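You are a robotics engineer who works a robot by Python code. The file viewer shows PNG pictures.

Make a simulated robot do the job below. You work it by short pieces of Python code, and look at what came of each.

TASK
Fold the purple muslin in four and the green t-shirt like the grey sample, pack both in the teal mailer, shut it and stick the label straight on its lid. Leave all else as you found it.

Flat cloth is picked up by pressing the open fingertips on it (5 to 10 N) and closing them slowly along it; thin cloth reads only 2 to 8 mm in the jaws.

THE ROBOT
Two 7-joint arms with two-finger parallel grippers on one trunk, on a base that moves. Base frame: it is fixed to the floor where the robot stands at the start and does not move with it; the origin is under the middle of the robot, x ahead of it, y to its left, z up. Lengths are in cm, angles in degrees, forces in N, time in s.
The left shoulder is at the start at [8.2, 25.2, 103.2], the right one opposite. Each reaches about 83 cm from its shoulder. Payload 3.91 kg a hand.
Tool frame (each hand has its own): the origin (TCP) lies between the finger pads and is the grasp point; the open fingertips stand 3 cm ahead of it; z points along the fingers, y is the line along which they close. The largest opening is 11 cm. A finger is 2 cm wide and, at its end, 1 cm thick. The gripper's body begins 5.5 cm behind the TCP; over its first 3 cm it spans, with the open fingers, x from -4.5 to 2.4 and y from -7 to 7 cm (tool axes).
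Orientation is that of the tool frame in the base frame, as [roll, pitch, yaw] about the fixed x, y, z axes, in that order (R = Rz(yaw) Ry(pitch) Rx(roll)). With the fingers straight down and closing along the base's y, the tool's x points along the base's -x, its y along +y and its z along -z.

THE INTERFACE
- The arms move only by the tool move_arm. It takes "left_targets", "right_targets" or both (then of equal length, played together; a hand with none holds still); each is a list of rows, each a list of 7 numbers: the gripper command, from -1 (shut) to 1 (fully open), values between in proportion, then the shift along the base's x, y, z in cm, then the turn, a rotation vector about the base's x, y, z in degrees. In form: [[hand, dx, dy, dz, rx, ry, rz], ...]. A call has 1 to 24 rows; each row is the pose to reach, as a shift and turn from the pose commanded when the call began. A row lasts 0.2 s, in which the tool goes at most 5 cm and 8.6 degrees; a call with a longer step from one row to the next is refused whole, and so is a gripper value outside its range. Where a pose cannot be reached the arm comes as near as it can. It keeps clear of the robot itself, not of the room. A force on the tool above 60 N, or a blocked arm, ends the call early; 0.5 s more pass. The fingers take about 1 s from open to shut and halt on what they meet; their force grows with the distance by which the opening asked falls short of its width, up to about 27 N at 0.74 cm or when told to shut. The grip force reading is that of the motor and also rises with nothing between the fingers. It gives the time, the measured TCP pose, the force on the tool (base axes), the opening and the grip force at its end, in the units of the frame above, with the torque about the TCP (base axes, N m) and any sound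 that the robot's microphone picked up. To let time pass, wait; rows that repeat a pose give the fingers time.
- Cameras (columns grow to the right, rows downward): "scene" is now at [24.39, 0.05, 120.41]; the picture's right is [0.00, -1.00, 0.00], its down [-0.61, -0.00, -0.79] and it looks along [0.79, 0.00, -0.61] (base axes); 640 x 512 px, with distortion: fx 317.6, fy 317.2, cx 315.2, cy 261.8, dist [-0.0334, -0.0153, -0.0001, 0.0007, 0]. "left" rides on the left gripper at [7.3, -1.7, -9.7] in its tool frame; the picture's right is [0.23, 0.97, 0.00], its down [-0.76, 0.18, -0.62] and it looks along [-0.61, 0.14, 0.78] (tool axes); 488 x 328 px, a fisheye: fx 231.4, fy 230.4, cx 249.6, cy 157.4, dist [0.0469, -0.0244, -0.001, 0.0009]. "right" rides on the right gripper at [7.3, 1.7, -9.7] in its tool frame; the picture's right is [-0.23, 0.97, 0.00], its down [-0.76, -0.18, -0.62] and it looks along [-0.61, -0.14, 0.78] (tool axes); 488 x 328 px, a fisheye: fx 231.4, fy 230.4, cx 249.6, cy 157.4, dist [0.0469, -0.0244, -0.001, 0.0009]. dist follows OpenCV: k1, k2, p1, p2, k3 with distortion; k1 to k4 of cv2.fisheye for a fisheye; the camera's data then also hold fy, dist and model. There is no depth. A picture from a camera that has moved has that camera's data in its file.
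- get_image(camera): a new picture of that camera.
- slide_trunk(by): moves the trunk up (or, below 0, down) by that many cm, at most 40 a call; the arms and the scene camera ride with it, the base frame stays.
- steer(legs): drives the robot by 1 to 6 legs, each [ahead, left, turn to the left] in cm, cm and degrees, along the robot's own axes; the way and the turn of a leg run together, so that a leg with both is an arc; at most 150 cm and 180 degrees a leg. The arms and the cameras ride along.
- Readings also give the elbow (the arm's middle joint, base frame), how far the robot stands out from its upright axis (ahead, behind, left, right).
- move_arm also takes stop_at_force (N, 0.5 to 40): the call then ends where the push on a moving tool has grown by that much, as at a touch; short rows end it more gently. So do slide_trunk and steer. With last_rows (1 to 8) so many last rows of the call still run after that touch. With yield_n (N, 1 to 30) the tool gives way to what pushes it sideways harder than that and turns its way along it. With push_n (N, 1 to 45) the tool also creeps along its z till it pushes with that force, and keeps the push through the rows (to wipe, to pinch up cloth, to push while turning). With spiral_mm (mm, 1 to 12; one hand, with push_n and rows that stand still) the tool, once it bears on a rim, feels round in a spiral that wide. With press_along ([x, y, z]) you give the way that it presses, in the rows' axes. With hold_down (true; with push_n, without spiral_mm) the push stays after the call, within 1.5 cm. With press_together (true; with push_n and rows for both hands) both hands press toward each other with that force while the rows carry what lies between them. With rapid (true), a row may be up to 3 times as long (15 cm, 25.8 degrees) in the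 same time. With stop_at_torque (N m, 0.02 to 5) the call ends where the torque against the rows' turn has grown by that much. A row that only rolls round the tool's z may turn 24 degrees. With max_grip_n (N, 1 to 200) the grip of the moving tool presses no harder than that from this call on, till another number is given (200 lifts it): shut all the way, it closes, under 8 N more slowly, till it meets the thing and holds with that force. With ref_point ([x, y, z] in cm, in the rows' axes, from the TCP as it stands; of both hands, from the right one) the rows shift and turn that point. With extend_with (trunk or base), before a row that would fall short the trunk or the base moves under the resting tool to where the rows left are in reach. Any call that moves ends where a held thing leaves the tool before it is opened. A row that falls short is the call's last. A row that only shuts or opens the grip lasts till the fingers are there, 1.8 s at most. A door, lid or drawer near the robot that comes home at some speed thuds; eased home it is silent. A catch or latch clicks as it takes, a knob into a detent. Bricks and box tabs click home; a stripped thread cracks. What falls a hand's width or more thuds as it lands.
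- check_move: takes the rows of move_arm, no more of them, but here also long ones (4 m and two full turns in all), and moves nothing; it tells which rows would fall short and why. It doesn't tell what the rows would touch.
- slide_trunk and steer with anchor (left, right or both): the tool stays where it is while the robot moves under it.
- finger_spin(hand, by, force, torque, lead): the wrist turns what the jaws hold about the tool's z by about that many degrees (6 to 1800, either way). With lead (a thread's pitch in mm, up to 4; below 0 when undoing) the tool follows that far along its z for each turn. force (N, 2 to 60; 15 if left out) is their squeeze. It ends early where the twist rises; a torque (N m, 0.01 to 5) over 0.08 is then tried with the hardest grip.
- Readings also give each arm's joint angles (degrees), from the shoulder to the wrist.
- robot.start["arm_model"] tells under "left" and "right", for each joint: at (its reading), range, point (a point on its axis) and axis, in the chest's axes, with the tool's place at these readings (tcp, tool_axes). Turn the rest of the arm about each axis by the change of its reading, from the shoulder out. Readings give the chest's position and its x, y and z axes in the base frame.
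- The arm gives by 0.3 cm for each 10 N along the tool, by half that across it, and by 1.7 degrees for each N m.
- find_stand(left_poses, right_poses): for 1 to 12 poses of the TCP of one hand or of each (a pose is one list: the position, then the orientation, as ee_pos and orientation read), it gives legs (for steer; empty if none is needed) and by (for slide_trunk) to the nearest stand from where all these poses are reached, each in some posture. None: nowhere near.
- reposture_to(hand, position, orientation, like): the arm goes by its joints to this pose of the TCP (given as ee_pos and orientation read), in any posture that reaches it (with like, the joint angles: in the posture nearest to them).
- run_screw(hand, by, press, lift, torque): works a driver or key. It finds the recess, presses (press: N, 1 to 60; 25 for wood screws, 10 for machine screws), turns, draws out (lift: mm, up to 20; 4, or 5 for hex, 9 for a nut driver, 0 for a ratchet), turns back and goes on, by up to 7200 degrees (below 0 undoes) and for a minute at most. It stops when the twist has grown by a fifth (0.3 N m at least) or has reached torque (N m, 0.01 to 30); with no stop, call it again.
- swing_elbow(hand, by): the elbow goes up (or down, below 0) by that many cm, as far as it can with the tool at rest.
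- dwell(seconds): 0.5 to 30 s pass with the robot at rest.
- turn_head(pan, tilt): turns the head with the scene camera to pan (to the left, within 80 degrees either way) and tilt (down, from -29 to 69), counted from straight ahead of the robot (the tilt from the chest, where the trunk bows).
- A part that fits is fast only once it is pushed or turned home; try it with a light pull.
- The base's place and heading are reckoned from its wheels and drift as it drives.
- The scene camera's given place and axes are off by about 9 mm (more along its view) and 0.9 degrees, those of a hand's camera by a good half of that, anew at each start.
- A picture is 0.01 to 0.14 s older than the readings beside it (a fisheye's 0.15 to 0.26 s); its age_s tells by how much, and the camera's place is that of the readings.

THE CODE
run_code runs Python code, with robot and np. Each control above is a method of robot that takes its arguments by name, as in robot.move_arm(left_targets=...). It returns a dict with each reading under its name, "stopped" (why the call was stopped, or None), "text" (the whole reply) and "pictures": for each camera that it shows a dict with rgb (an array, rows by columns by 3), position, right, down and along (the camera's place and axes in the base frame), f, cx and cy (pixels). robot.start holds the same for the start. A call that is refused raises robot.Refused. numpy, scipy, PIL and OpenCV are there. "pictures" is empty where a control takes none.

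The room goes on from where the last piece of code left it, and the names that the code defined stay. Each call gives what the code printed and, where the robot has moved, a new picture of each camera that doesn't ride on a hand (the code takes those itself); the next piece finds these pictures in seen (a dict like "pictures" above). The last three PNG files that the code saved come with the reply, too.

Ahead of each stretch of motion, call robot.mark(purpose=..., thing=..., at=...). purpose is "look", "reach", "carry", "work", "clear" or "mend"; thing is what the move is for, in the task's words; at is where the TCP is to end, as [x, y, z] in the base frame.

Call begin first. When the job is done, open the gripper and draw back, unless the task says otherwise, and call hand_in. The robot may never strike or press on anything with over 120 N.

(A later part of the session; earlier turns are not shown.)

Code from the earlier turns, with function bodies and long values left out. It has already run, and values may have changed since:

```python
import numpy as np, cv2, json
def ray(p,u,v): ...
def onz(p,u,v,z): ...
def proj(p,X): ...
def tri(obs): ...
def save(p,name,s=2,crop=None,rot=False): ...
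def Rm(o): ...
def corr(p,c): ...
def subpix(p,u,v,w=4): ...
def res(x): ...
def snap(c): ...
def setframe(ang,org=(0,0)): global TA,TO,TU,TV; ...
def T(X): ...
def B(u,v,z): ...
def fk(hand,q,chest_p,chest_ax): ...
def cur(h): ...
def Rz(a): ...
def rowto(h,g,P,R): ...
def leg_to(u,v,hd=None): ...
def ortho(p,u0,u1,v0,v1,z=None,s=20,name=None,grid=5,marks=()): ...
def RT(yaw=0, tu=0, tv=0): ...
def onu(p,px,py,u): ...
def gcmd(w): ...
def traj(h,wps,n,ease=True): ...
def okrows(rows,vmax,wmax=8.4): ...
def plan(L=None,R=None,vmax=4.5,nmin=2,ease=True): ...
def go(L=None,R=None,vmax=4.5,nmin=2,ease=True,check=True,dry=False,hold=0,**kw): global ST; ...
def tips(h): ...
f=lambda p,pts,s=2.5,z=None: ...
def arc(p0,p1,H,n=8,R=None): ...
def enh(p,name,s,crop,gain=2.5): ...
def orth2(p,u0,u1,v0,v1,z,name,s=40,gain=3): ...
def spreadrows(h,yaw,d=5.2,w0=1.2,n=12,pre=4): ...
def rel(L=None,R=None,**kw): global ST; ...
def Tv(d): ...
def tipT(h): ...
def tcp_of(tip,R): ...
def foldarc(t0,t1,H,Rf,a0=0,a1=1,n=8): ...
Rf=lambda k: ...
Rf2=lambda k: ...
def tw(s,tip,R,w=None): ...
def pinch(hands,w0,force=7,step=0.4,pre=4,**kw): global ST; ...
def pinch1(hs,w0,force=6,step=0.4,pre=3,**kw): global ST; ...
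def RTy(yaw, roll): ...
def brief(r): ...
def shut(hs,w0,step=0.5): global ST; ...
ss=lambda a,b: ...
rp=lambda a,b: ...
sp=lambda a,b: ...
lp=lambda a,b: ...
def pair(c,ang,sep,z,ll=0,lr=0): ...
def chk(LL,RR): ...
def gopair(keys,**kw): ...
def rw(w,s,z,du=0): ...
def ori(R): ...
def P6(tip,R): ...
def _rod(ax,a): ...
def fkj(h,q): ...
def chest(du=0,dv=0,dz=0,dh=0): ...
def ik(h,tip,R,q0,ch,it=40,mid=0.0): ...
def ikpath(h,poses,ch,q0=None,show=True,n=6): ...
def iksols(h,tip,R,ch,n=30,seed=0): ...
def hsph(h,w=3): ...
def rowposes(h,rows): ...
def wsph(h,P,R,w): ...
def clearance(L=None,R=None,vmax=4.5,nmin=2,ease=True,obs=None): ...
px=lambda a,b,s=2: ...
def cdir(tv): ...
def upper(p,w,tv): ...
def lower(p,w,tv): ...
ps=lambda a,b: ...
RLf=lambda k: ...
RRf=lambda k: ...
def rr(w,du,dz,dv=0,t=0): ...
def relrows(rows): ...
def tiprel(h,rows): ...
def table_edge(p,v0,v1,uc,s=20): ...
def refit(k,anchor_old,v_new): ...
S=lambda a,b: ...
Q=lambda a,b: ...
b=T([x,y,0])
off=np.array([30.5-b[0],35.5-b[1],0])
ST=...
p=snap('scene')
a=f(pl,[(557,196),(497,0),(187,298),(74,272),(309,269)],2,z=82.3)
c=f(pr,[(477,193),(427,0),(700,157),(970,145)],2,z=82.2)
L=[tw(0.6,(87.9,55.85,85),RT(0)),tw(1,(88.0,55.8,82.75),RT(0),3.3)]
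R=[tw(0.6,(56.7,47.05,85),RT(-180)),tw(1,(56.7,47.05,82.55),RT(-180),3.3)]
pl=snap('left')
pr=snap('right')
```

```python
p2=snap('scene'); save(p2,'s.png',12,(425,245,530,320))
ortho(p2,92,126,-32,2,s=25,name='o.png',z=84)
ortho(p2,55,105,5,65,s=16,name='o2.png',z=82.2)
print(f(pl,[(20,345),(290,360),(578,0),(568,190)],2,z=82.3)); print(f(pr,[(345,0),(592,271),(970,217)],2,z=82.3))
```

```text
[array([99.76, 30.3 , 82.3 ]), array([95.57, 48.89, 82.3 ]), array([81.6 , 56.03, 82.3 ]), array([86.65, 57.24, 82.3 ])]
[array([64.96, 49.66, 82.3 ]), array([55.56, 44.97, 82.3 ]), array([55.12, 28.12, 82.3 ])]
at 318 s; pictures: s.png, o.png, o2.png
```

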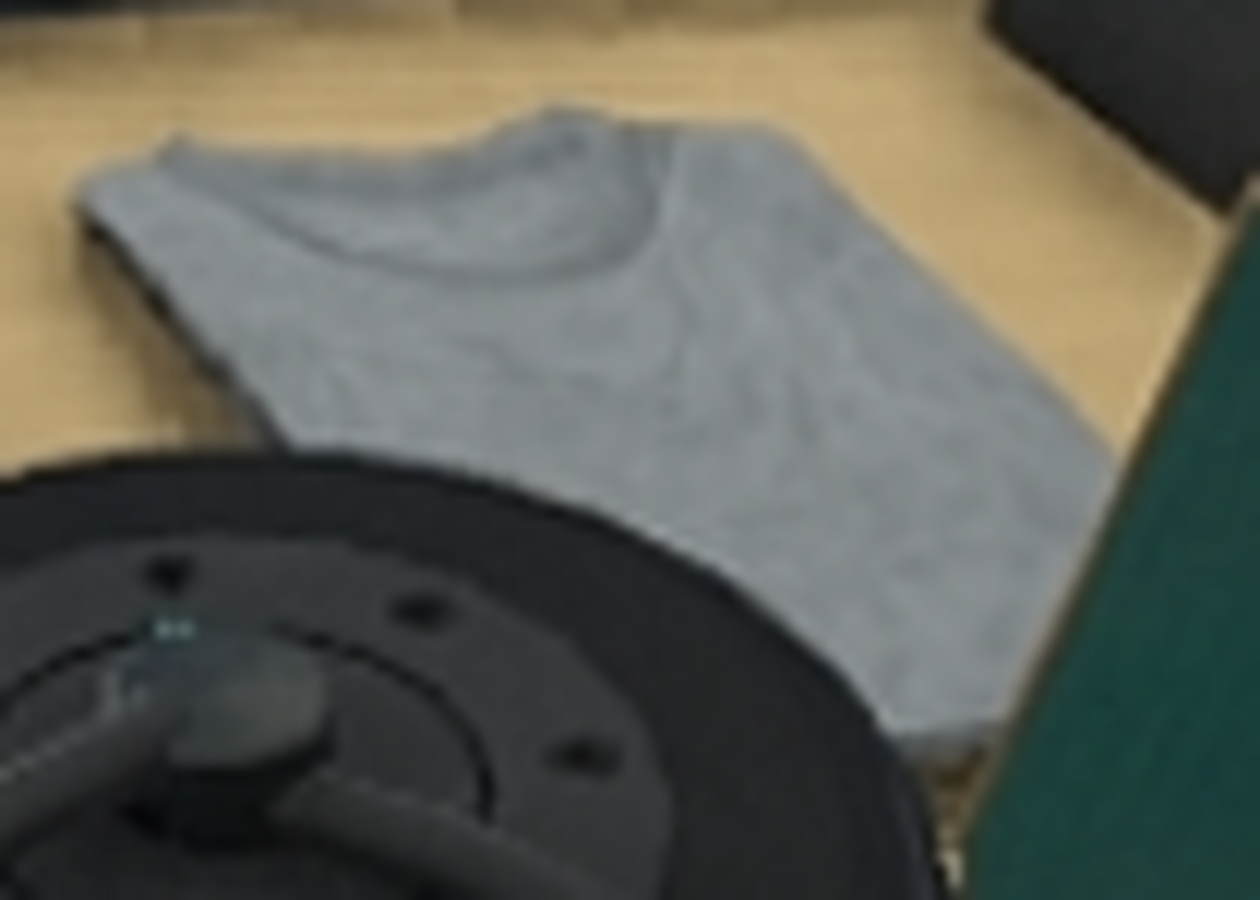

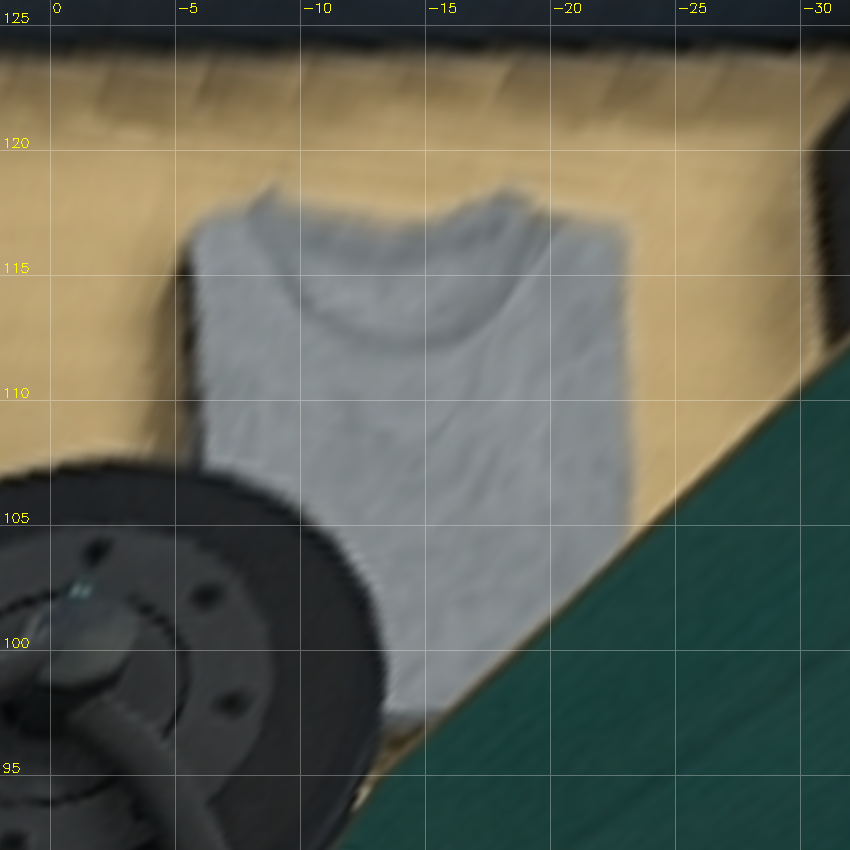

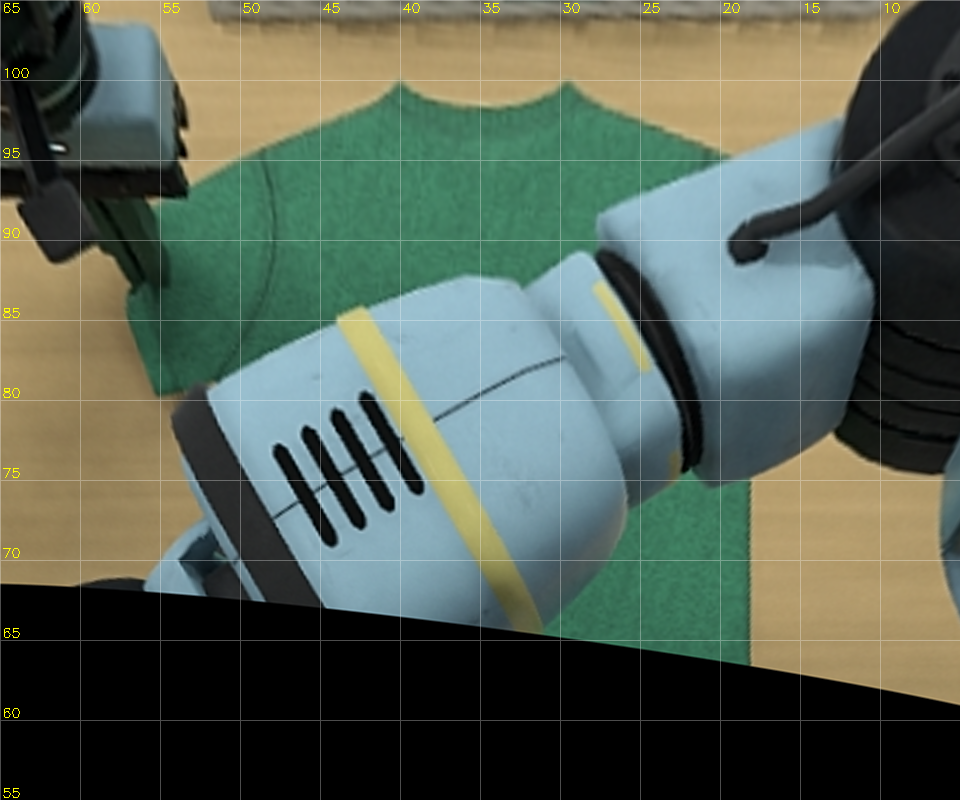

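```python
L0=tipT('left');R0=tipT('right')
L1=np.array([88.0,32.0,83.7]);R1=np.array([56.8,39.2,83.4])
RLf=lambda k: RT(0,8*k); RRf=lambda k: RT(-180,28*k)
L=foldarc(L0,L1,11,RLf,0,1,n=10); R=foldarc(R0,R1,5.3,RRf,0,1,n=10)
clearance(L,R)
print(chk([(L1,RLf(1)),((25.5+62.5,25.5,83.7),RT(0,0))],[(R1,RRf(1)),((56.8,32.5,83.5),RT(-180,24))]))
robot.mark(purpose='work',thing='green t-shirt',at=list(map(float,B(*tcp_of(L1,RLf(1))))))
go(L,R,vmax=2.6,nmin=16)
pl=snap('left'); save(pl,'l.png',2); pr=snap('right'); save(pr,'r.png',2)
```

```text
n 13 hand-hand [13. 13. 13. 13. 13. 13. 12. 12. 12. 12. 11. 11. 11.] {}
left hand would fall short: row 2 (row 2: the arm would meet the robot's body; short by 1.3 cm and 2.0 degrees; the last pose is in reach with the trunk moved by -5.0 cm; with extend_with the robot looks for a place from which the rows are in reach)
rows 22
l tip [87.96 32.08 83.27] ori [171.7, -0.2, -161.8] F [-0.03  0.22  1.  ] M [-0.07  0.03 -0.01] w 0.3 gf 27.2 q7 -123.8 elb [ 68.  53. 108.]
r tip [56.84 39.22 83.13] ori [-151.9, 0.3, 17.9] F [-0.21 -1.3   2.  ] M [ 0.04 -0.04 -0.04] w 0.37 gf 26.8 q7 118.7 elb [ 67.   0. 105.]
t 322.4 base [30.78 35.72] 18.7 stopped None []
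at 322 s; pictures: scene, l.png, r.png
```

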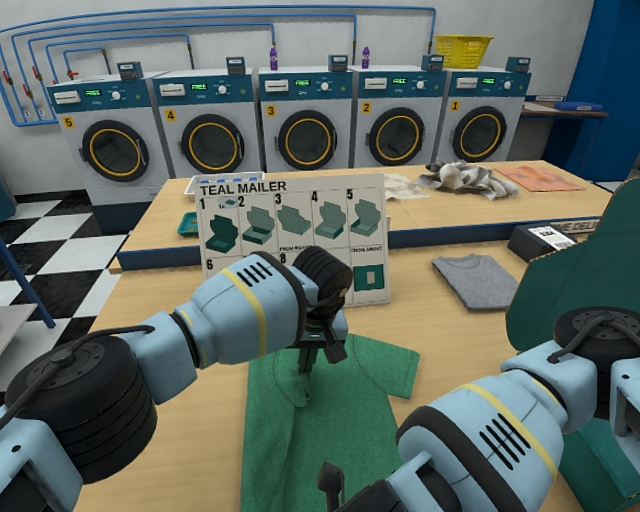

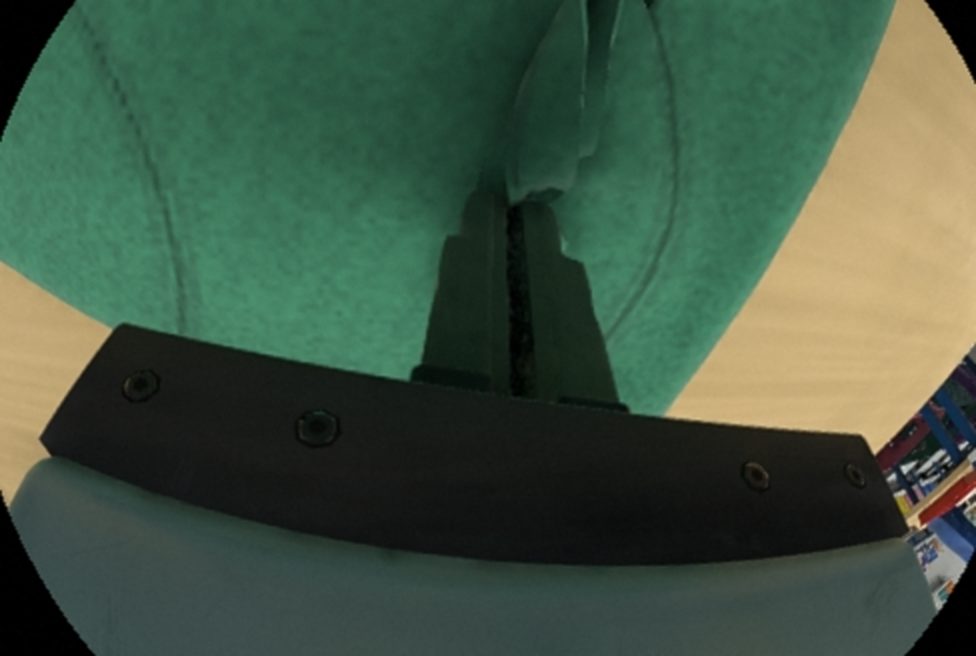

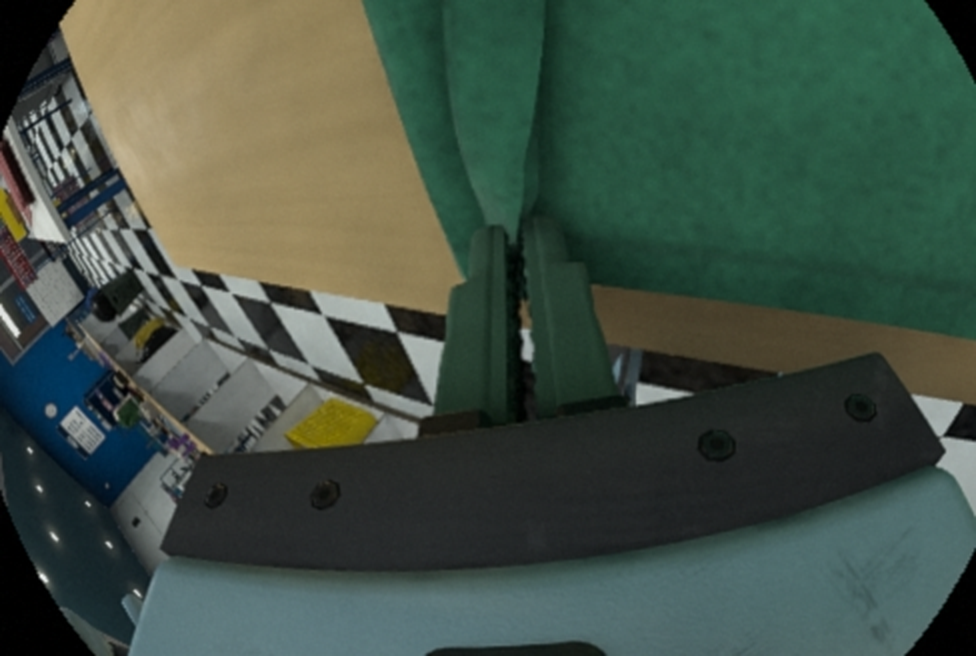

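```python
p=snap('scene'); ortho(p,62,105,5,55,s=20,name='o.png',z=82.5)
ortho(p,92,126,-32,2,s=25,name='o2.png',z=84)
print(f(pl,[(893,0),(780,240),(668,410)],2,z=82.8)); print(f(pr,[(362,0),(420,170),(464,280)],2,z=82.8))
```

```text
[array([76.44, 43.04, 82.8 ]), array([86.72, 42.81, 82.8 ]), array([96.66, 42.65, 82.8 ])]
[array([65.1 , 42.53, 82.8 ]), array([59.48, 42.46, 82.8 ]), array([55.1 , 42.18, 82.8 ])]
at 322 s; pictures: o.png, o2.png
```

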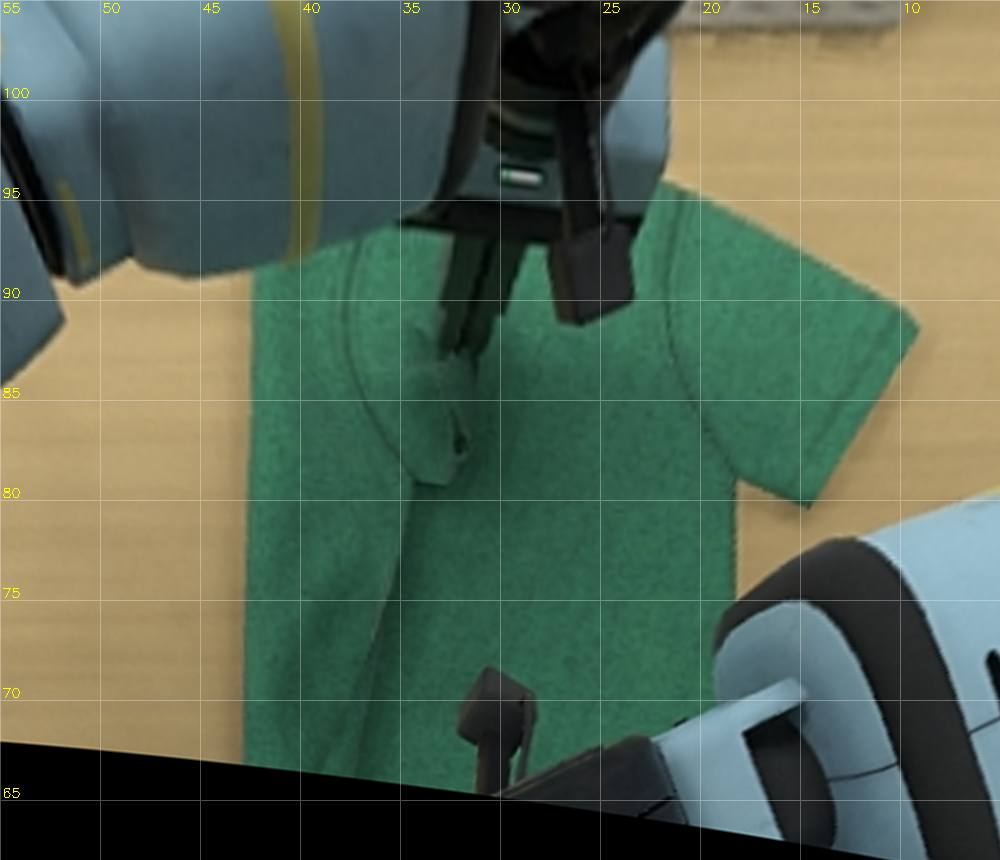

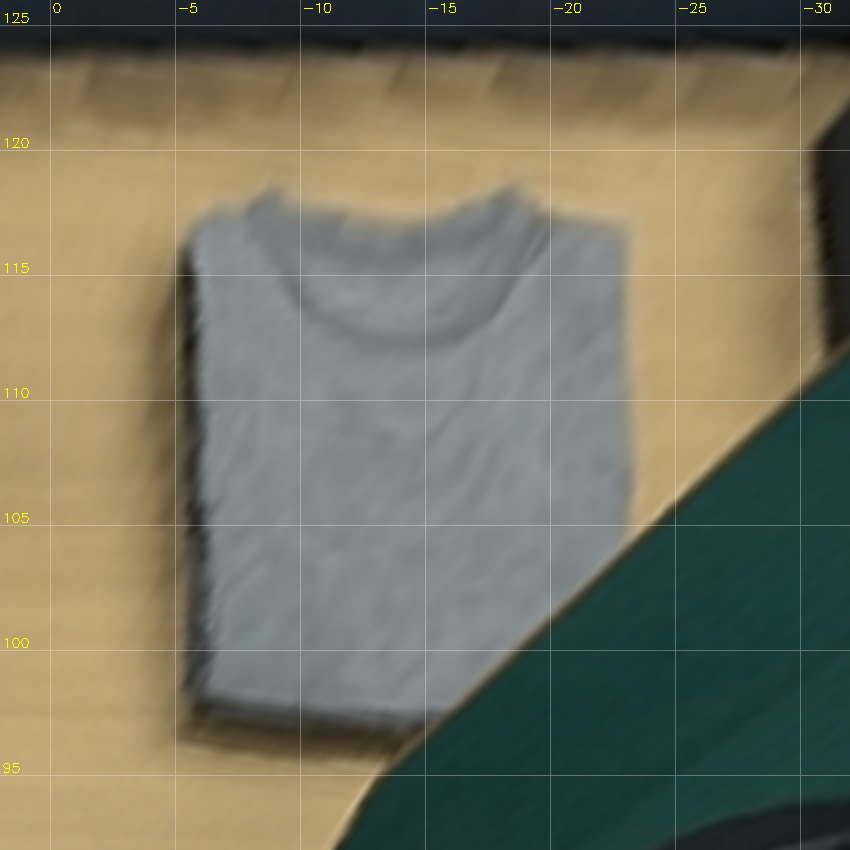

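```python
def rv(w,dv,dz,t=0,du=0): return (w,du,dv,dz,(t,0,0))
Lr=[rv(1.6,-0.4,0.25,-2),rv(1.6,-1.3,0.3,-4),rv(1.6,-2.4,0.3,-6),rv(1.6,-3.5,0.3,-8),rv(1.6,-4.6,0.3,-10),rv(1.6,-5.6,0.4,-12),rv(1.6,-6.3,1.0,-14),rv(1.8,-6.4,2.8,-15),rv(2.2,-6,5.5,-15,-0.5),rv(2.6,-5.5,8,-14,-1)]
Rr=[rv(1.6,-0.4,0.3,-7),rv(1.6,-1.3,0.25,-13),rv(1.6,-2.4,0.2,-17),rv(1.6,-3.5,0.2,-19),rv(1.6,-4.6,0.2,-20),rv(1.6,-5.7,0.3,-21),rv(1.6,-6.7,0.9,-22),rv(1.8,-7.4,2.8,-24),rv(2.2,-7.8,5.5,-26),rv(2.6,-8,8,-28)]
Lr=tiprel('left',Lr);Rr=tiprel('right',Rr)
t=robot.check_move(left_targets=relrows(Lr),right_targets=relrows(Rr))['text']; print(t)
if 'every' in t:
    robot.mark(purpose='work',thing='green t-shirt',at=list(map(float,B(87,26.5,94))))
    rel(L=Lr,R=Rr)
pl=snap('left'); save(pl,'l.png',2); pr=snap('right'); save(pr,'r.png',2)
```

```text
every row is in reach
l tip [86.92 26.51 91.26] ori [-174.0, -0.4, -162.0] F [-0.    0.32 -0.3 ] M [-0.05 -0.    0.  ] w 2.55 gf 0.0 q7 -119.6 elb [ 69.  54. 111.]
r tip [56.86 31.17 91.16] ori [-179.9, 0.3, 17.7] F [-0.91 -0.55 -0.1 ] M [ 0.07 -0.12 -0.01] w 2.59 gf 0.1 q7 120.4 elb [ 70.   3. 116.]
t 325.0 base [30.78 35.72] 18.7 stopped None []
at 325 s; pictures: scene, l.png, r.png
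```

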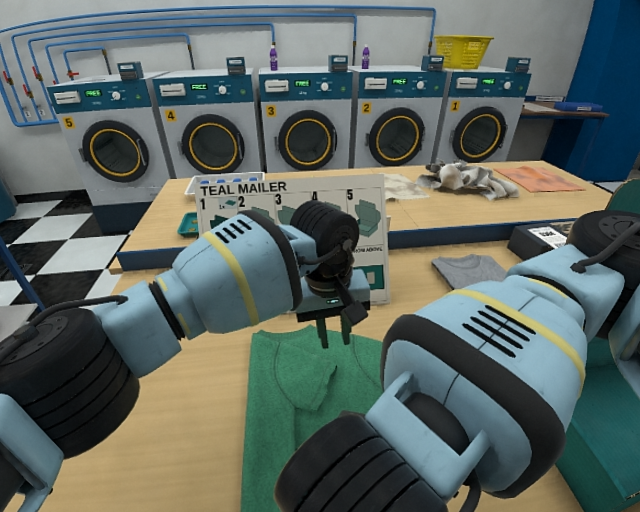

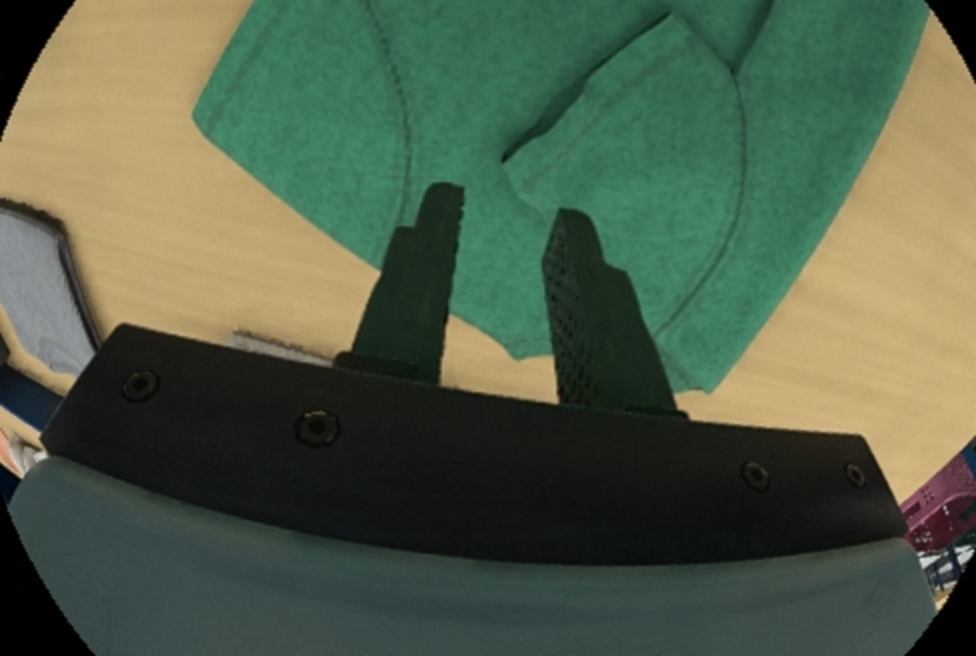

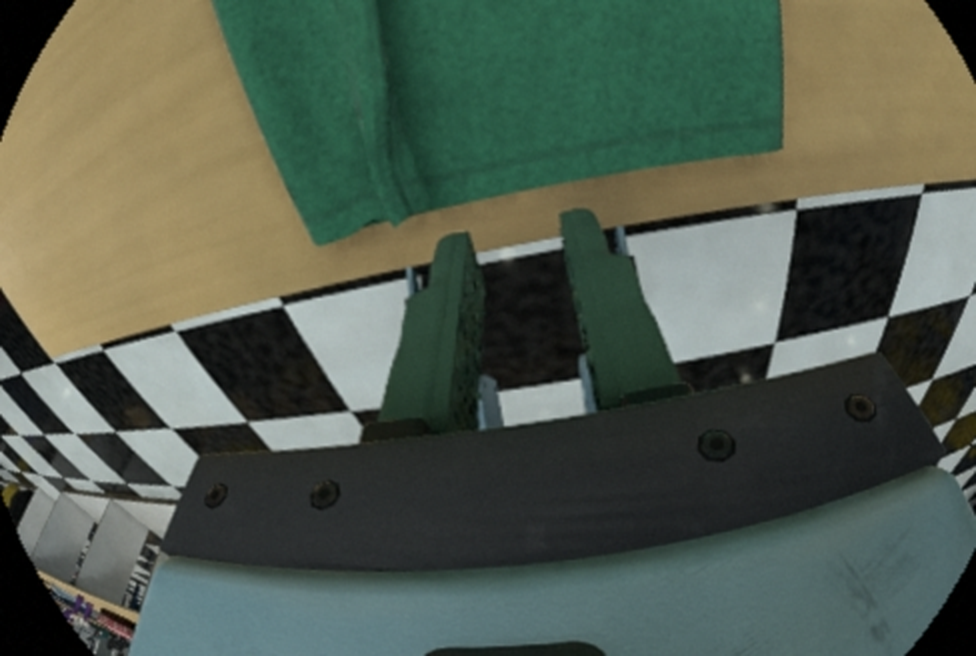

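```python
ortho(pr,50,72,12,48,s=26,name='o.png',z=82.4); ortho(pl,74,104,4,48,s=22,name='o2.png',z=82.5)
x,y,hd=ST['robot x, y, heading']; b=T([x,y,0])
for bu,bv,dz,dh in((28.5,25,-3,-12),(28.5,26,-3,-16),(29,23,-3,-8)):
    ch=chest(bu-b[0],bv-b[1],dz,TA+dh-hd); print('stand',bu,bv,dz,dh)
    ql,_=ikpath('left',[((88,12.8,90),RT(0)),((88,12.8,82.4),RT(0)),((88,26,93),RT(0,-5)),((88,38,83.3),RT(0,-25)),((88,44,84),RT(0,-10))],ch)
    qr,_=ikpath('right',[((56.7,20,90),RT(-180)),((56.7,20,82.2),RT(-180)),((56.7,25,87),RT(-180,-5)),((56.7,29,83.3),RT(-180,-10)),((56.7,35.5,84),RT(-180,0))],ch)
```

```text
stand 28.5 25 -3 -12
  l [88. 13. 90.] [ 110.    1.  -78.   54. -102.   96. -116.] err 0.0 elb [ 72.  39. 109.]
  l [88. 13. 82.] [ 104.    1.  -81.   52. -105.   89. -117.] err 0.0 elb [ 72.  39. 105.]
  l [88 26 93] [ 108.   27.  -73.   82.  -97.   98. -114.] err 0.0 elb [ 73.  54. 109.]
  l [88. 38. 83.] [  88.   53.  -65.   92.  -89.   74. -134.] err 0.0 elb [ 65.  68. 103.]
  l [88 44 84] [  93.   55.  -69.   93.  -96.   85. -131.] err 0.0 elb [ 66.  69. 105.]
  r [57. 20. 90.] [120.  10. -93. 126. -88.  86. 104.] err 0.0 elb [ 61. -10. 114.]
  r [57. 20. 82.] [ 113.    9. -103.  124. -100.   81.  104.] err 0.0 elb [ 61. -10. 110.]
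  r [57. 25. 87.] [117.  -3. -97. 116. -90.  88. 107.] err 0.0 elb [ 63.  -3. 113.]
  r [57. 29. 83.] [ 114.  -14. -101.  105.  -91.   89.  106.] err 0.0 elb [ 62.   3. 111.]
  r [57. 36. 84.] [112. -18. -98. 100. -94.  84. 106.] err 0.0 elb [ 62.   5. 110.]
stand 28.5 26 -3 -16
  l [88. 13. 90.] [ 109.    7.  -78.   60. -101.   97. -112.] err 0.0 elb [ 74.  40. 109.]
  l [88. 13. 82.] [ 103.    6.  -80.   58. -105.   90. -113.] err 0.0 elb [ 73.  40. 105.]
  l [88 26 93] [ 107.   32.  -72.   87.  -96.   98. -111.] err 0.0 elb [ 74.  55. 109.]
  l [88. 38. 83.] [  86.   59.  -65.   97.  -89.   72. -131.] err 0.0 elb [ 66.  69. 103.]
  l [88 44 84] [  92.   60.  -68.   98.  -95.   84. -129.] err 0.0 elb [ 67.  70. 105.]
  r [57. 20. 90.] [120.   8. -93. 124. -88.  86. 100.] err 0.0 elb [ 59. -11. 114.]
  r [57. 20. 82.] [ 113.    7. -102.  123. -100.   81.  100.] err 0.0 elb [ 59. -10. 110.]
  r [57. 25. 87.] [117.  -5. -96. 115. -90.  88. 103.] err 0.0 elb [ 61.  -3. 113.]
  r [57. 29. 83.] [ 114.  -16. -101.  104.  -91.   89.  103.] err 0.0 elb [ 61.   3. 111.]
  r [57. 36. 84.] [112. -20. -98.  99. -94.  84. 103.] err 0.0 elb [ 60.   5. 110.]
stand 29 23 -3 -8
  l [88. 13. 90.] [ 110.   -2.  -78.   53. -101.   96. -118.] err 0.0 elb [ 71.  39. 109.]
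  l [88. 13. 82.] [ 104.   -2.  -82.   51. -105.   89. -119.] err 0.0 elb [ 71.  38. 106.]
  l [88 26 93] [ 108.   24.  -73.   80.  -97.   98. -117.] err 0.0 elb [ 72.  53. 109.]
  l [88. 38. 83.] [  89.   49.  -66.   89.  -89.   76. -137.] err 0.0 elb [ 64.  67. 102.]
  l [88 44 84] [  94.   51.  -70.   90.  -96.   86. -135.] err 0.0 elb [ 64.  68. 105.]
  r [57. 20. 90.] [120.   9. -93. 127. -88.  86. 110.] err 0.0 elb [ 64. -10. 114.]
  r [57. 20. 82.] [ 113.    8. -103.  126. -100.   81.  110.] err 0.0 elb [ 64.  -9. 110.]
  r [57. 25. 87.] [117.  -3. -96. 116. -90.  88. 111.] err 0.0 elb [ 65.  -3. 113.]
  r [57. 29. 83.] [ 114.  -14. -101.  104.  -91.   89.  110.] err 0.0 elb [ 64.   3. 111.]
  r [57. 36. 84.] [112. -18. -98.  99. -94.  83. 109.] err 0.0 elb [ 64.   6. 110.]
at 325 s; pictures: o.png, o2.png
```

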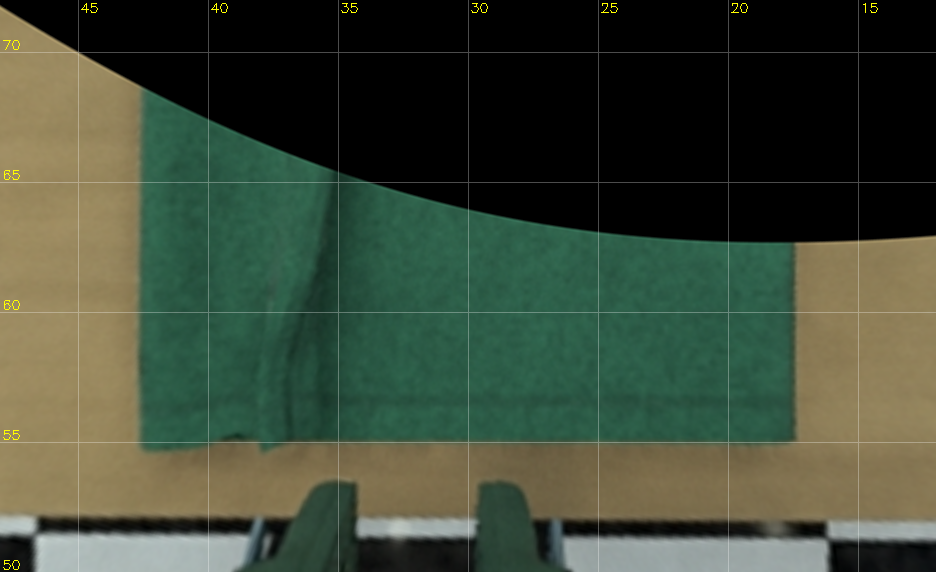

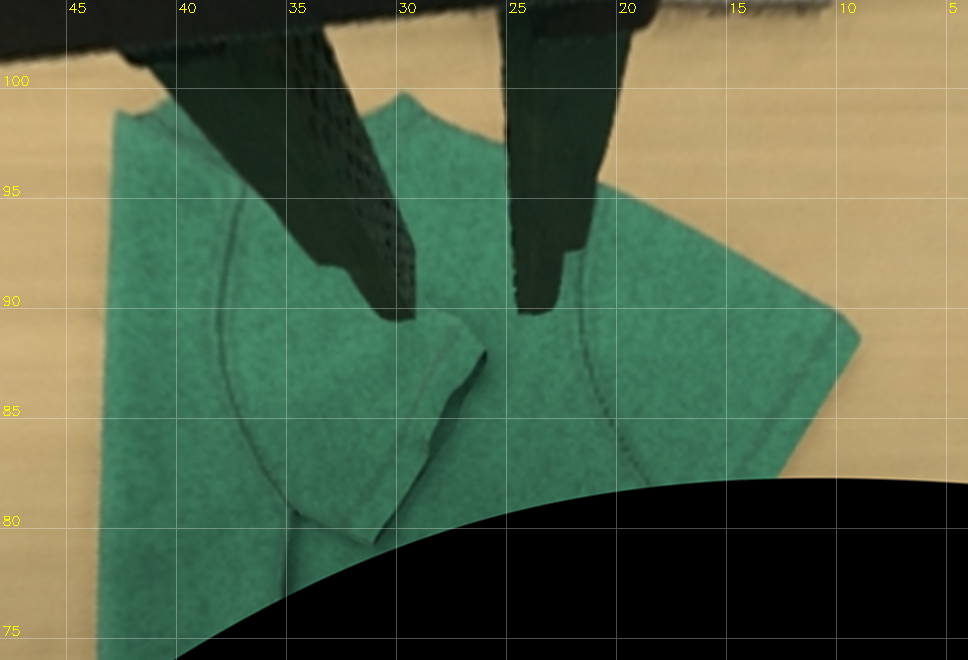

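```python
enh(pr,'r.png',9,(130,0,260,135),2.5); orth2(pr,52,67,30,45,82.8,'o.png',s=55,gain=3)
```

```text
at 325 s; pictures: r.png, o.png
```

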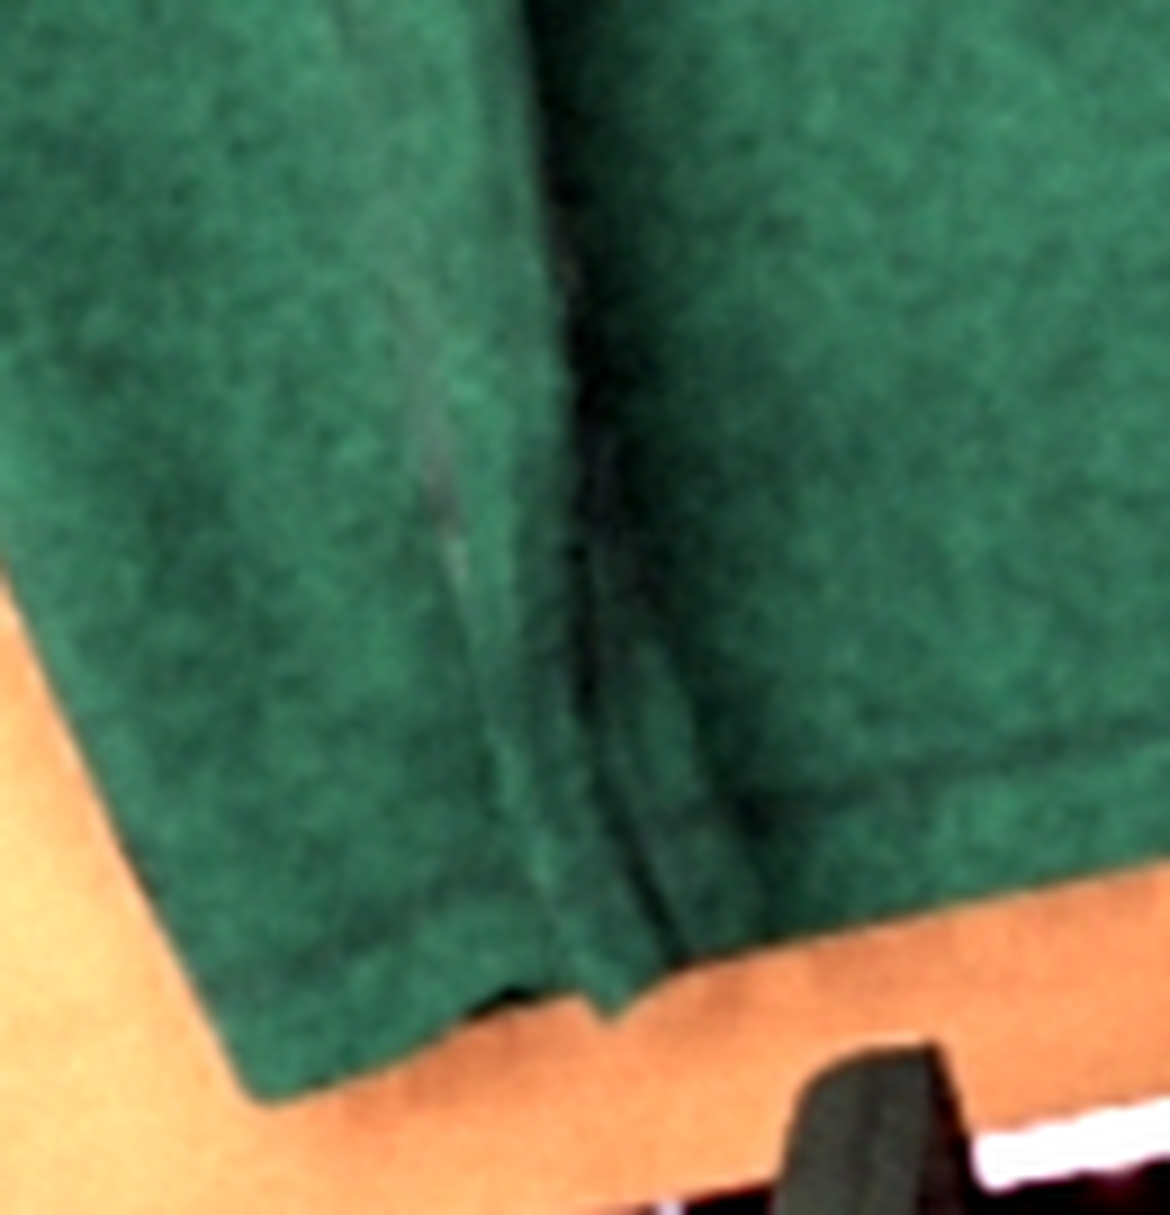

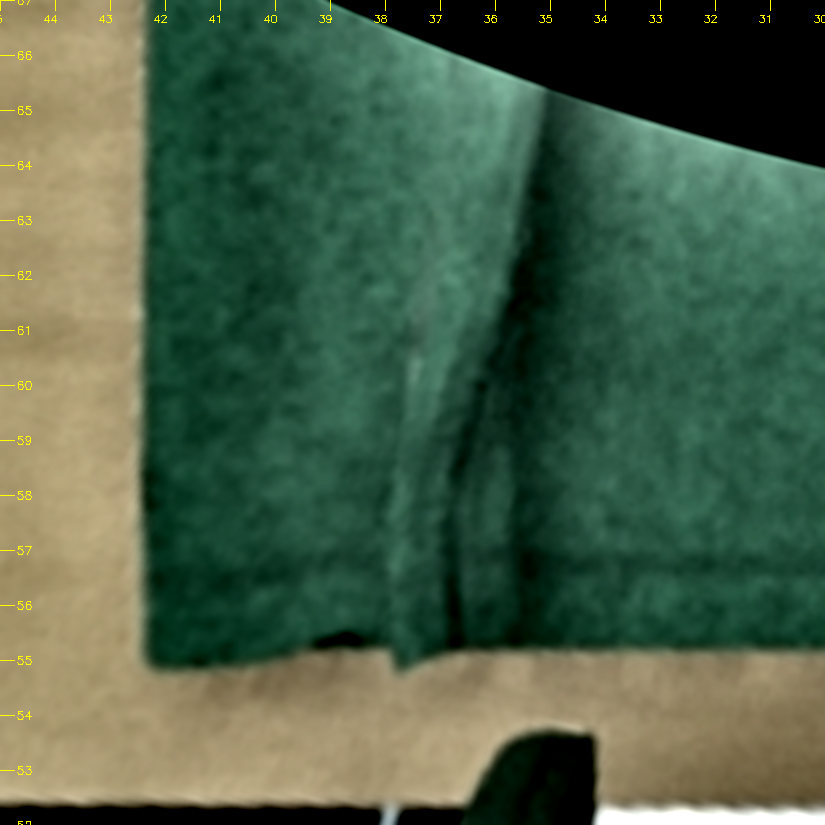

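```python
def prestep(tip,R,nb):
    x,y,hd=ST['robot x, y, heading']; b=T([x,y,0]); d=(hd-TA)-nb[2]; Z=Rz(d)
    q=Z@(np.array(tip,float)-[nb[0],nb[1],0])+[b[0],b[1],0]
    return q,Z@R
nb=(28.7,24.5,-11)
pL,RL=prestep((87.3,12.8,90),RT(0),nb); pR,RR_=prestep((56.6,20,90),RT(-180),nb); print(pL,pR)
L=[tw(1,pL,RL,3.3)];R=[tw(1,pR,RR_,3.3)]
clearance(L,R)
robot.mark(purpose='reach',thing='green t-shirt',at=list(map(float,B(88,12.8,85.3))))
if go(L,R):
    ST=robot.steer(legs=[leg_to(nb[0],nb[1],TA+nb[2])]); brief(ST)
pl=snap('left'); save(pl,'l.png',2); pr=snap('right'); save(pr,'r.png',2)
```

```text
[90.53 36.3  90.  ] [59.01 37.04 90.  ]
n 4 hand-hand [10. 11. 12. 12.] {}
rows 4
l tip [90.53 36.37 90.03] ori [179.9, 0.3, -150.3] F [ 0.1  -0.03 -0.2 ] M [0.01 0.02 0.  ] w 3.15 gf 0.1 q7 -114.2 elb [ 70.  59. 111.]
r tip [58.97 37.12 89.99] ori [-179.9, 0.0, 29.6] F [-0.85 -0.67 -0.1 ] M [ 0.08 -0.1  -0.01] w 3.29 gf 0.1 q7 106.1 elb [ 71.   9. 116.]
t 326.2 base [30.78 35.72] 18.7 stopped None []
l tip [87.15 12.59 90.  ] ori [179.9, 0.3, -162.3] F [ 0.32  0.   -0.1 ] M [-0.01  0.04 -0.01] w 3.15 gf 0.0 q7 -114.3 elb [ 72.  39. 111.]
r tip [56.43 19.86 89.98] ori [-179.8, 0.0, 17.6] F [-0.6  -0.54  0.  ] M [ 0.08 -0.07  0.  ] w 3.29 gf 0.2 q7 106.2 elb [ 62. -10. 116.]
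t 328.2 base [28.88 24.3 ] 6.1 stopped None []
at 328 s; pictures: scene, l.png, r.png
```

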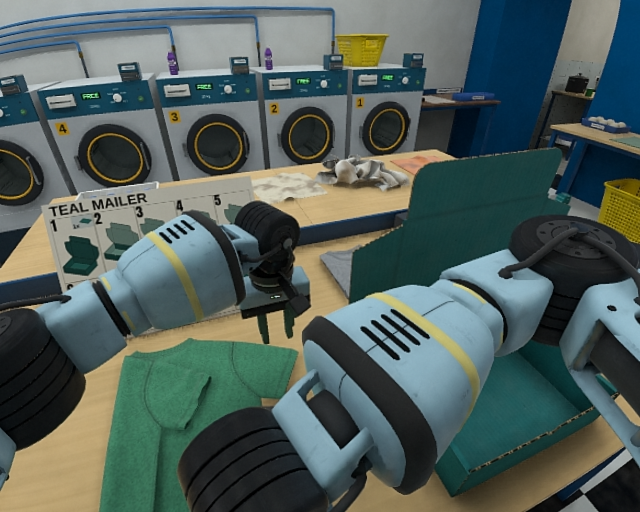

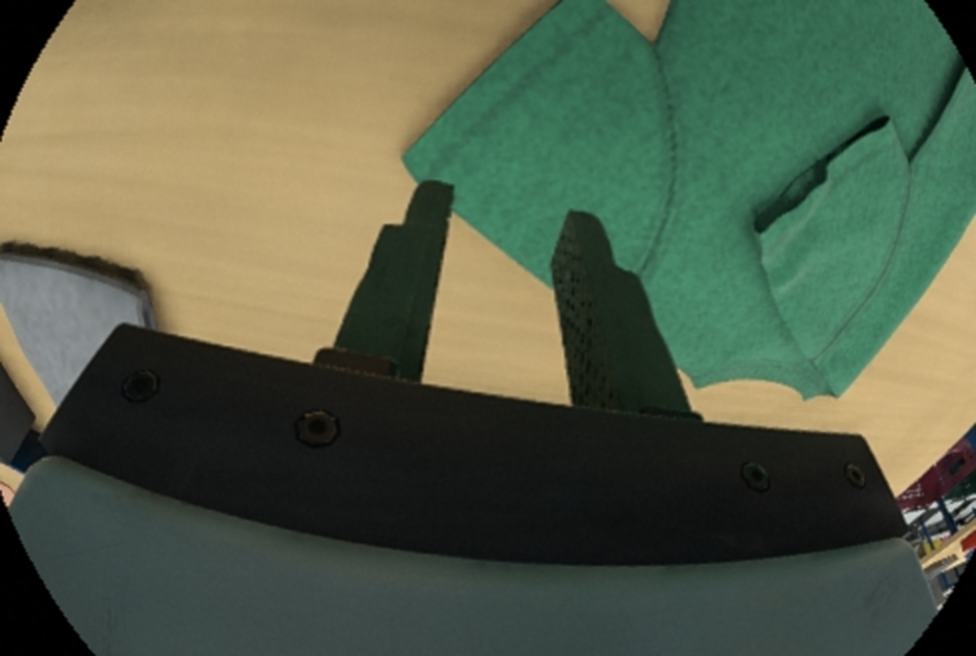

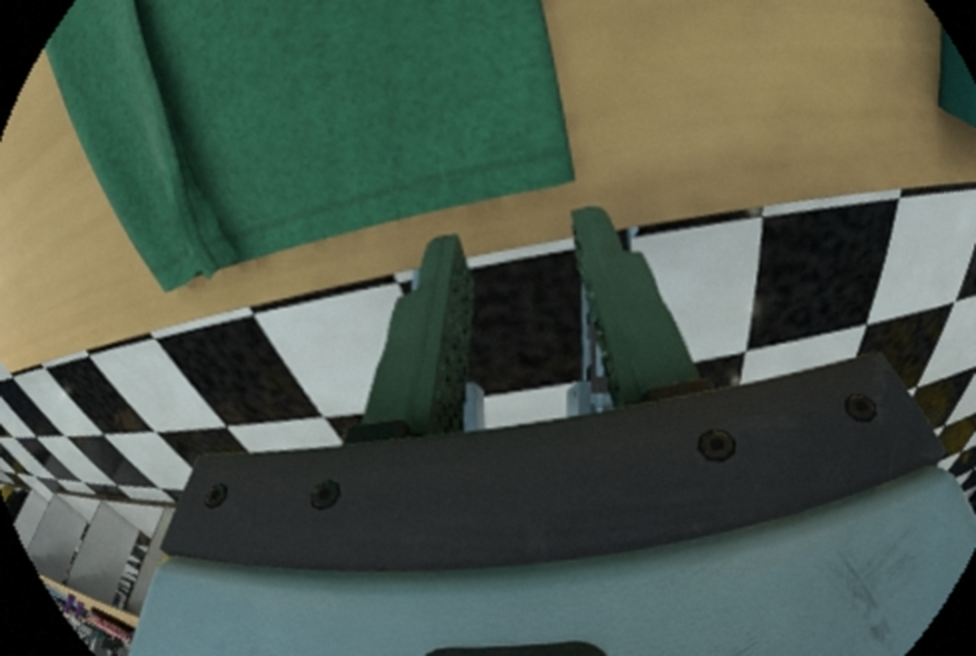

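```python
a=f(pl,[(402,159),(563,0),(553,288),(656,42),(696,388),(805,400)],2,z=82.3); print(a); print('left fold',f(pl,[(836,396),(900,310),(972,218)],2,z=82.9),'sleeve',f(pl,[(756,215),(760,234),(887,116)],2,z=82.8))
c=f(pr,[(574,181),(542,0),(400,218)],2,z=82.2); print(c); print(f(pr,[(167,291),(48,50)],2,z=82.8)); print('edge',f(pr,[(10,373),(470,256),(900,190)],2))
```

```text
[array([88.72,  8.42, 82.3 ]), array([80.57, 13.5 , 82.3 ]), array([94.09, 16.94, 82.3 ]), array([81.08, 17.63, 82.3 ]), array([99.79, 28.95, 82.3 ]), array([99.61, 39.59, 82.3 ])]
left fold [array([98.22, 41.77, 82.9 ]), array([89.54, 41.27, 82.9 ]), array([81.21, 42.86, 82.9 ])] sleeve [array([87.02, 25.53, 82.8 ]), array([87.93, 26.35, 82.8 ]), array([79.28, 30.56, 82.8 ])]
[array([55.04, 17.37, 82.2 ]), array([63.26, 17.22, 82.2 ]), array([55.1 , 25.82, 82.2 ])]
[array([55.07, 41.59, 82.8 ]), array([71.44, 41.39, 82.8 ])]
edge [array([52.36, 75.08, 82.  ]), array([52.07, 23.13, 82.  ]), array([51.71, -2.38, 82.  ])]
at 328 s; pictures: none, as the robot has not moved
```

```python
L=[tw(0.6,(87.8,12.15,85),RT(0)),tw(1,(87.85,12.15,82.75),RT(0),3.3)]; R=[tw(0.6,(56.35,19.8,85),RT(-180)),tw(1,(56.35,19.8,82.5),RT(-180),3.3)]
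clearance(L,R)
go(L,R,vmax=2.5)
robot.mark(purpose='work',thing='green t-shirt',at=list(map(float,B(88,12.2,85.3))))
pinch(['left','right'],3.3,force=7,step=0.4,pre=4)
pl=snap('left'); save(pl,'l.png',2); pr=snap('right'); save(pr,'r.png',2)
p=snap('scene'); ortho(p,62,105,0,50,s=18,name='o.png',z=82.5)
```

```text
n 2 hand-hand [13. 13.] {('lid', 'l'): (5.0, 1)}
rows 5
l tip [87.9  12.11 82.75] ori [179.9, 0.3, -162.3] F [-0.06  0.13  0.1 ] M [-0.02  0.02  0.  ] w 3.15 gf 0.0 q7 -118.5 elb [ 71.  38. 107.]
r tip [56.33 19.8  82.45] ori [-179.9, 0.0, 17.6] F [-0.69 -0.51  0.  ] M [ 0.06 -0.08 -0.01] w 3.29 gf 0.1 q7 106.1 elb [ 62. -10. 111.]
t 329.6 base [28.88 24.28] 6.1 stopped None []
l tip [87.85 12.06 82.45] ori [-179.7, 0.2, -162.3] F [-0.44 -0.38  7.  ] M [-0.05  0.04  0.  ] w 0.44 gf 6.9 q7 -118.7 elb [ 71.  38. 107.]
r tip [56.33 19.87 82.19] ori [179.8, -0.3, 17.7] F [ 0.14 -1.2   7.7 ] M [ 0.02 -0.03  0.  ] w 0.52 gf 5.5 q7 106.1 elb [ 62. -10. 110.]
t 337.3 base [28.88 24.28] 6.1 stopped None []
at 337 s; pictures: scene, l.png, r.png, o.png
```

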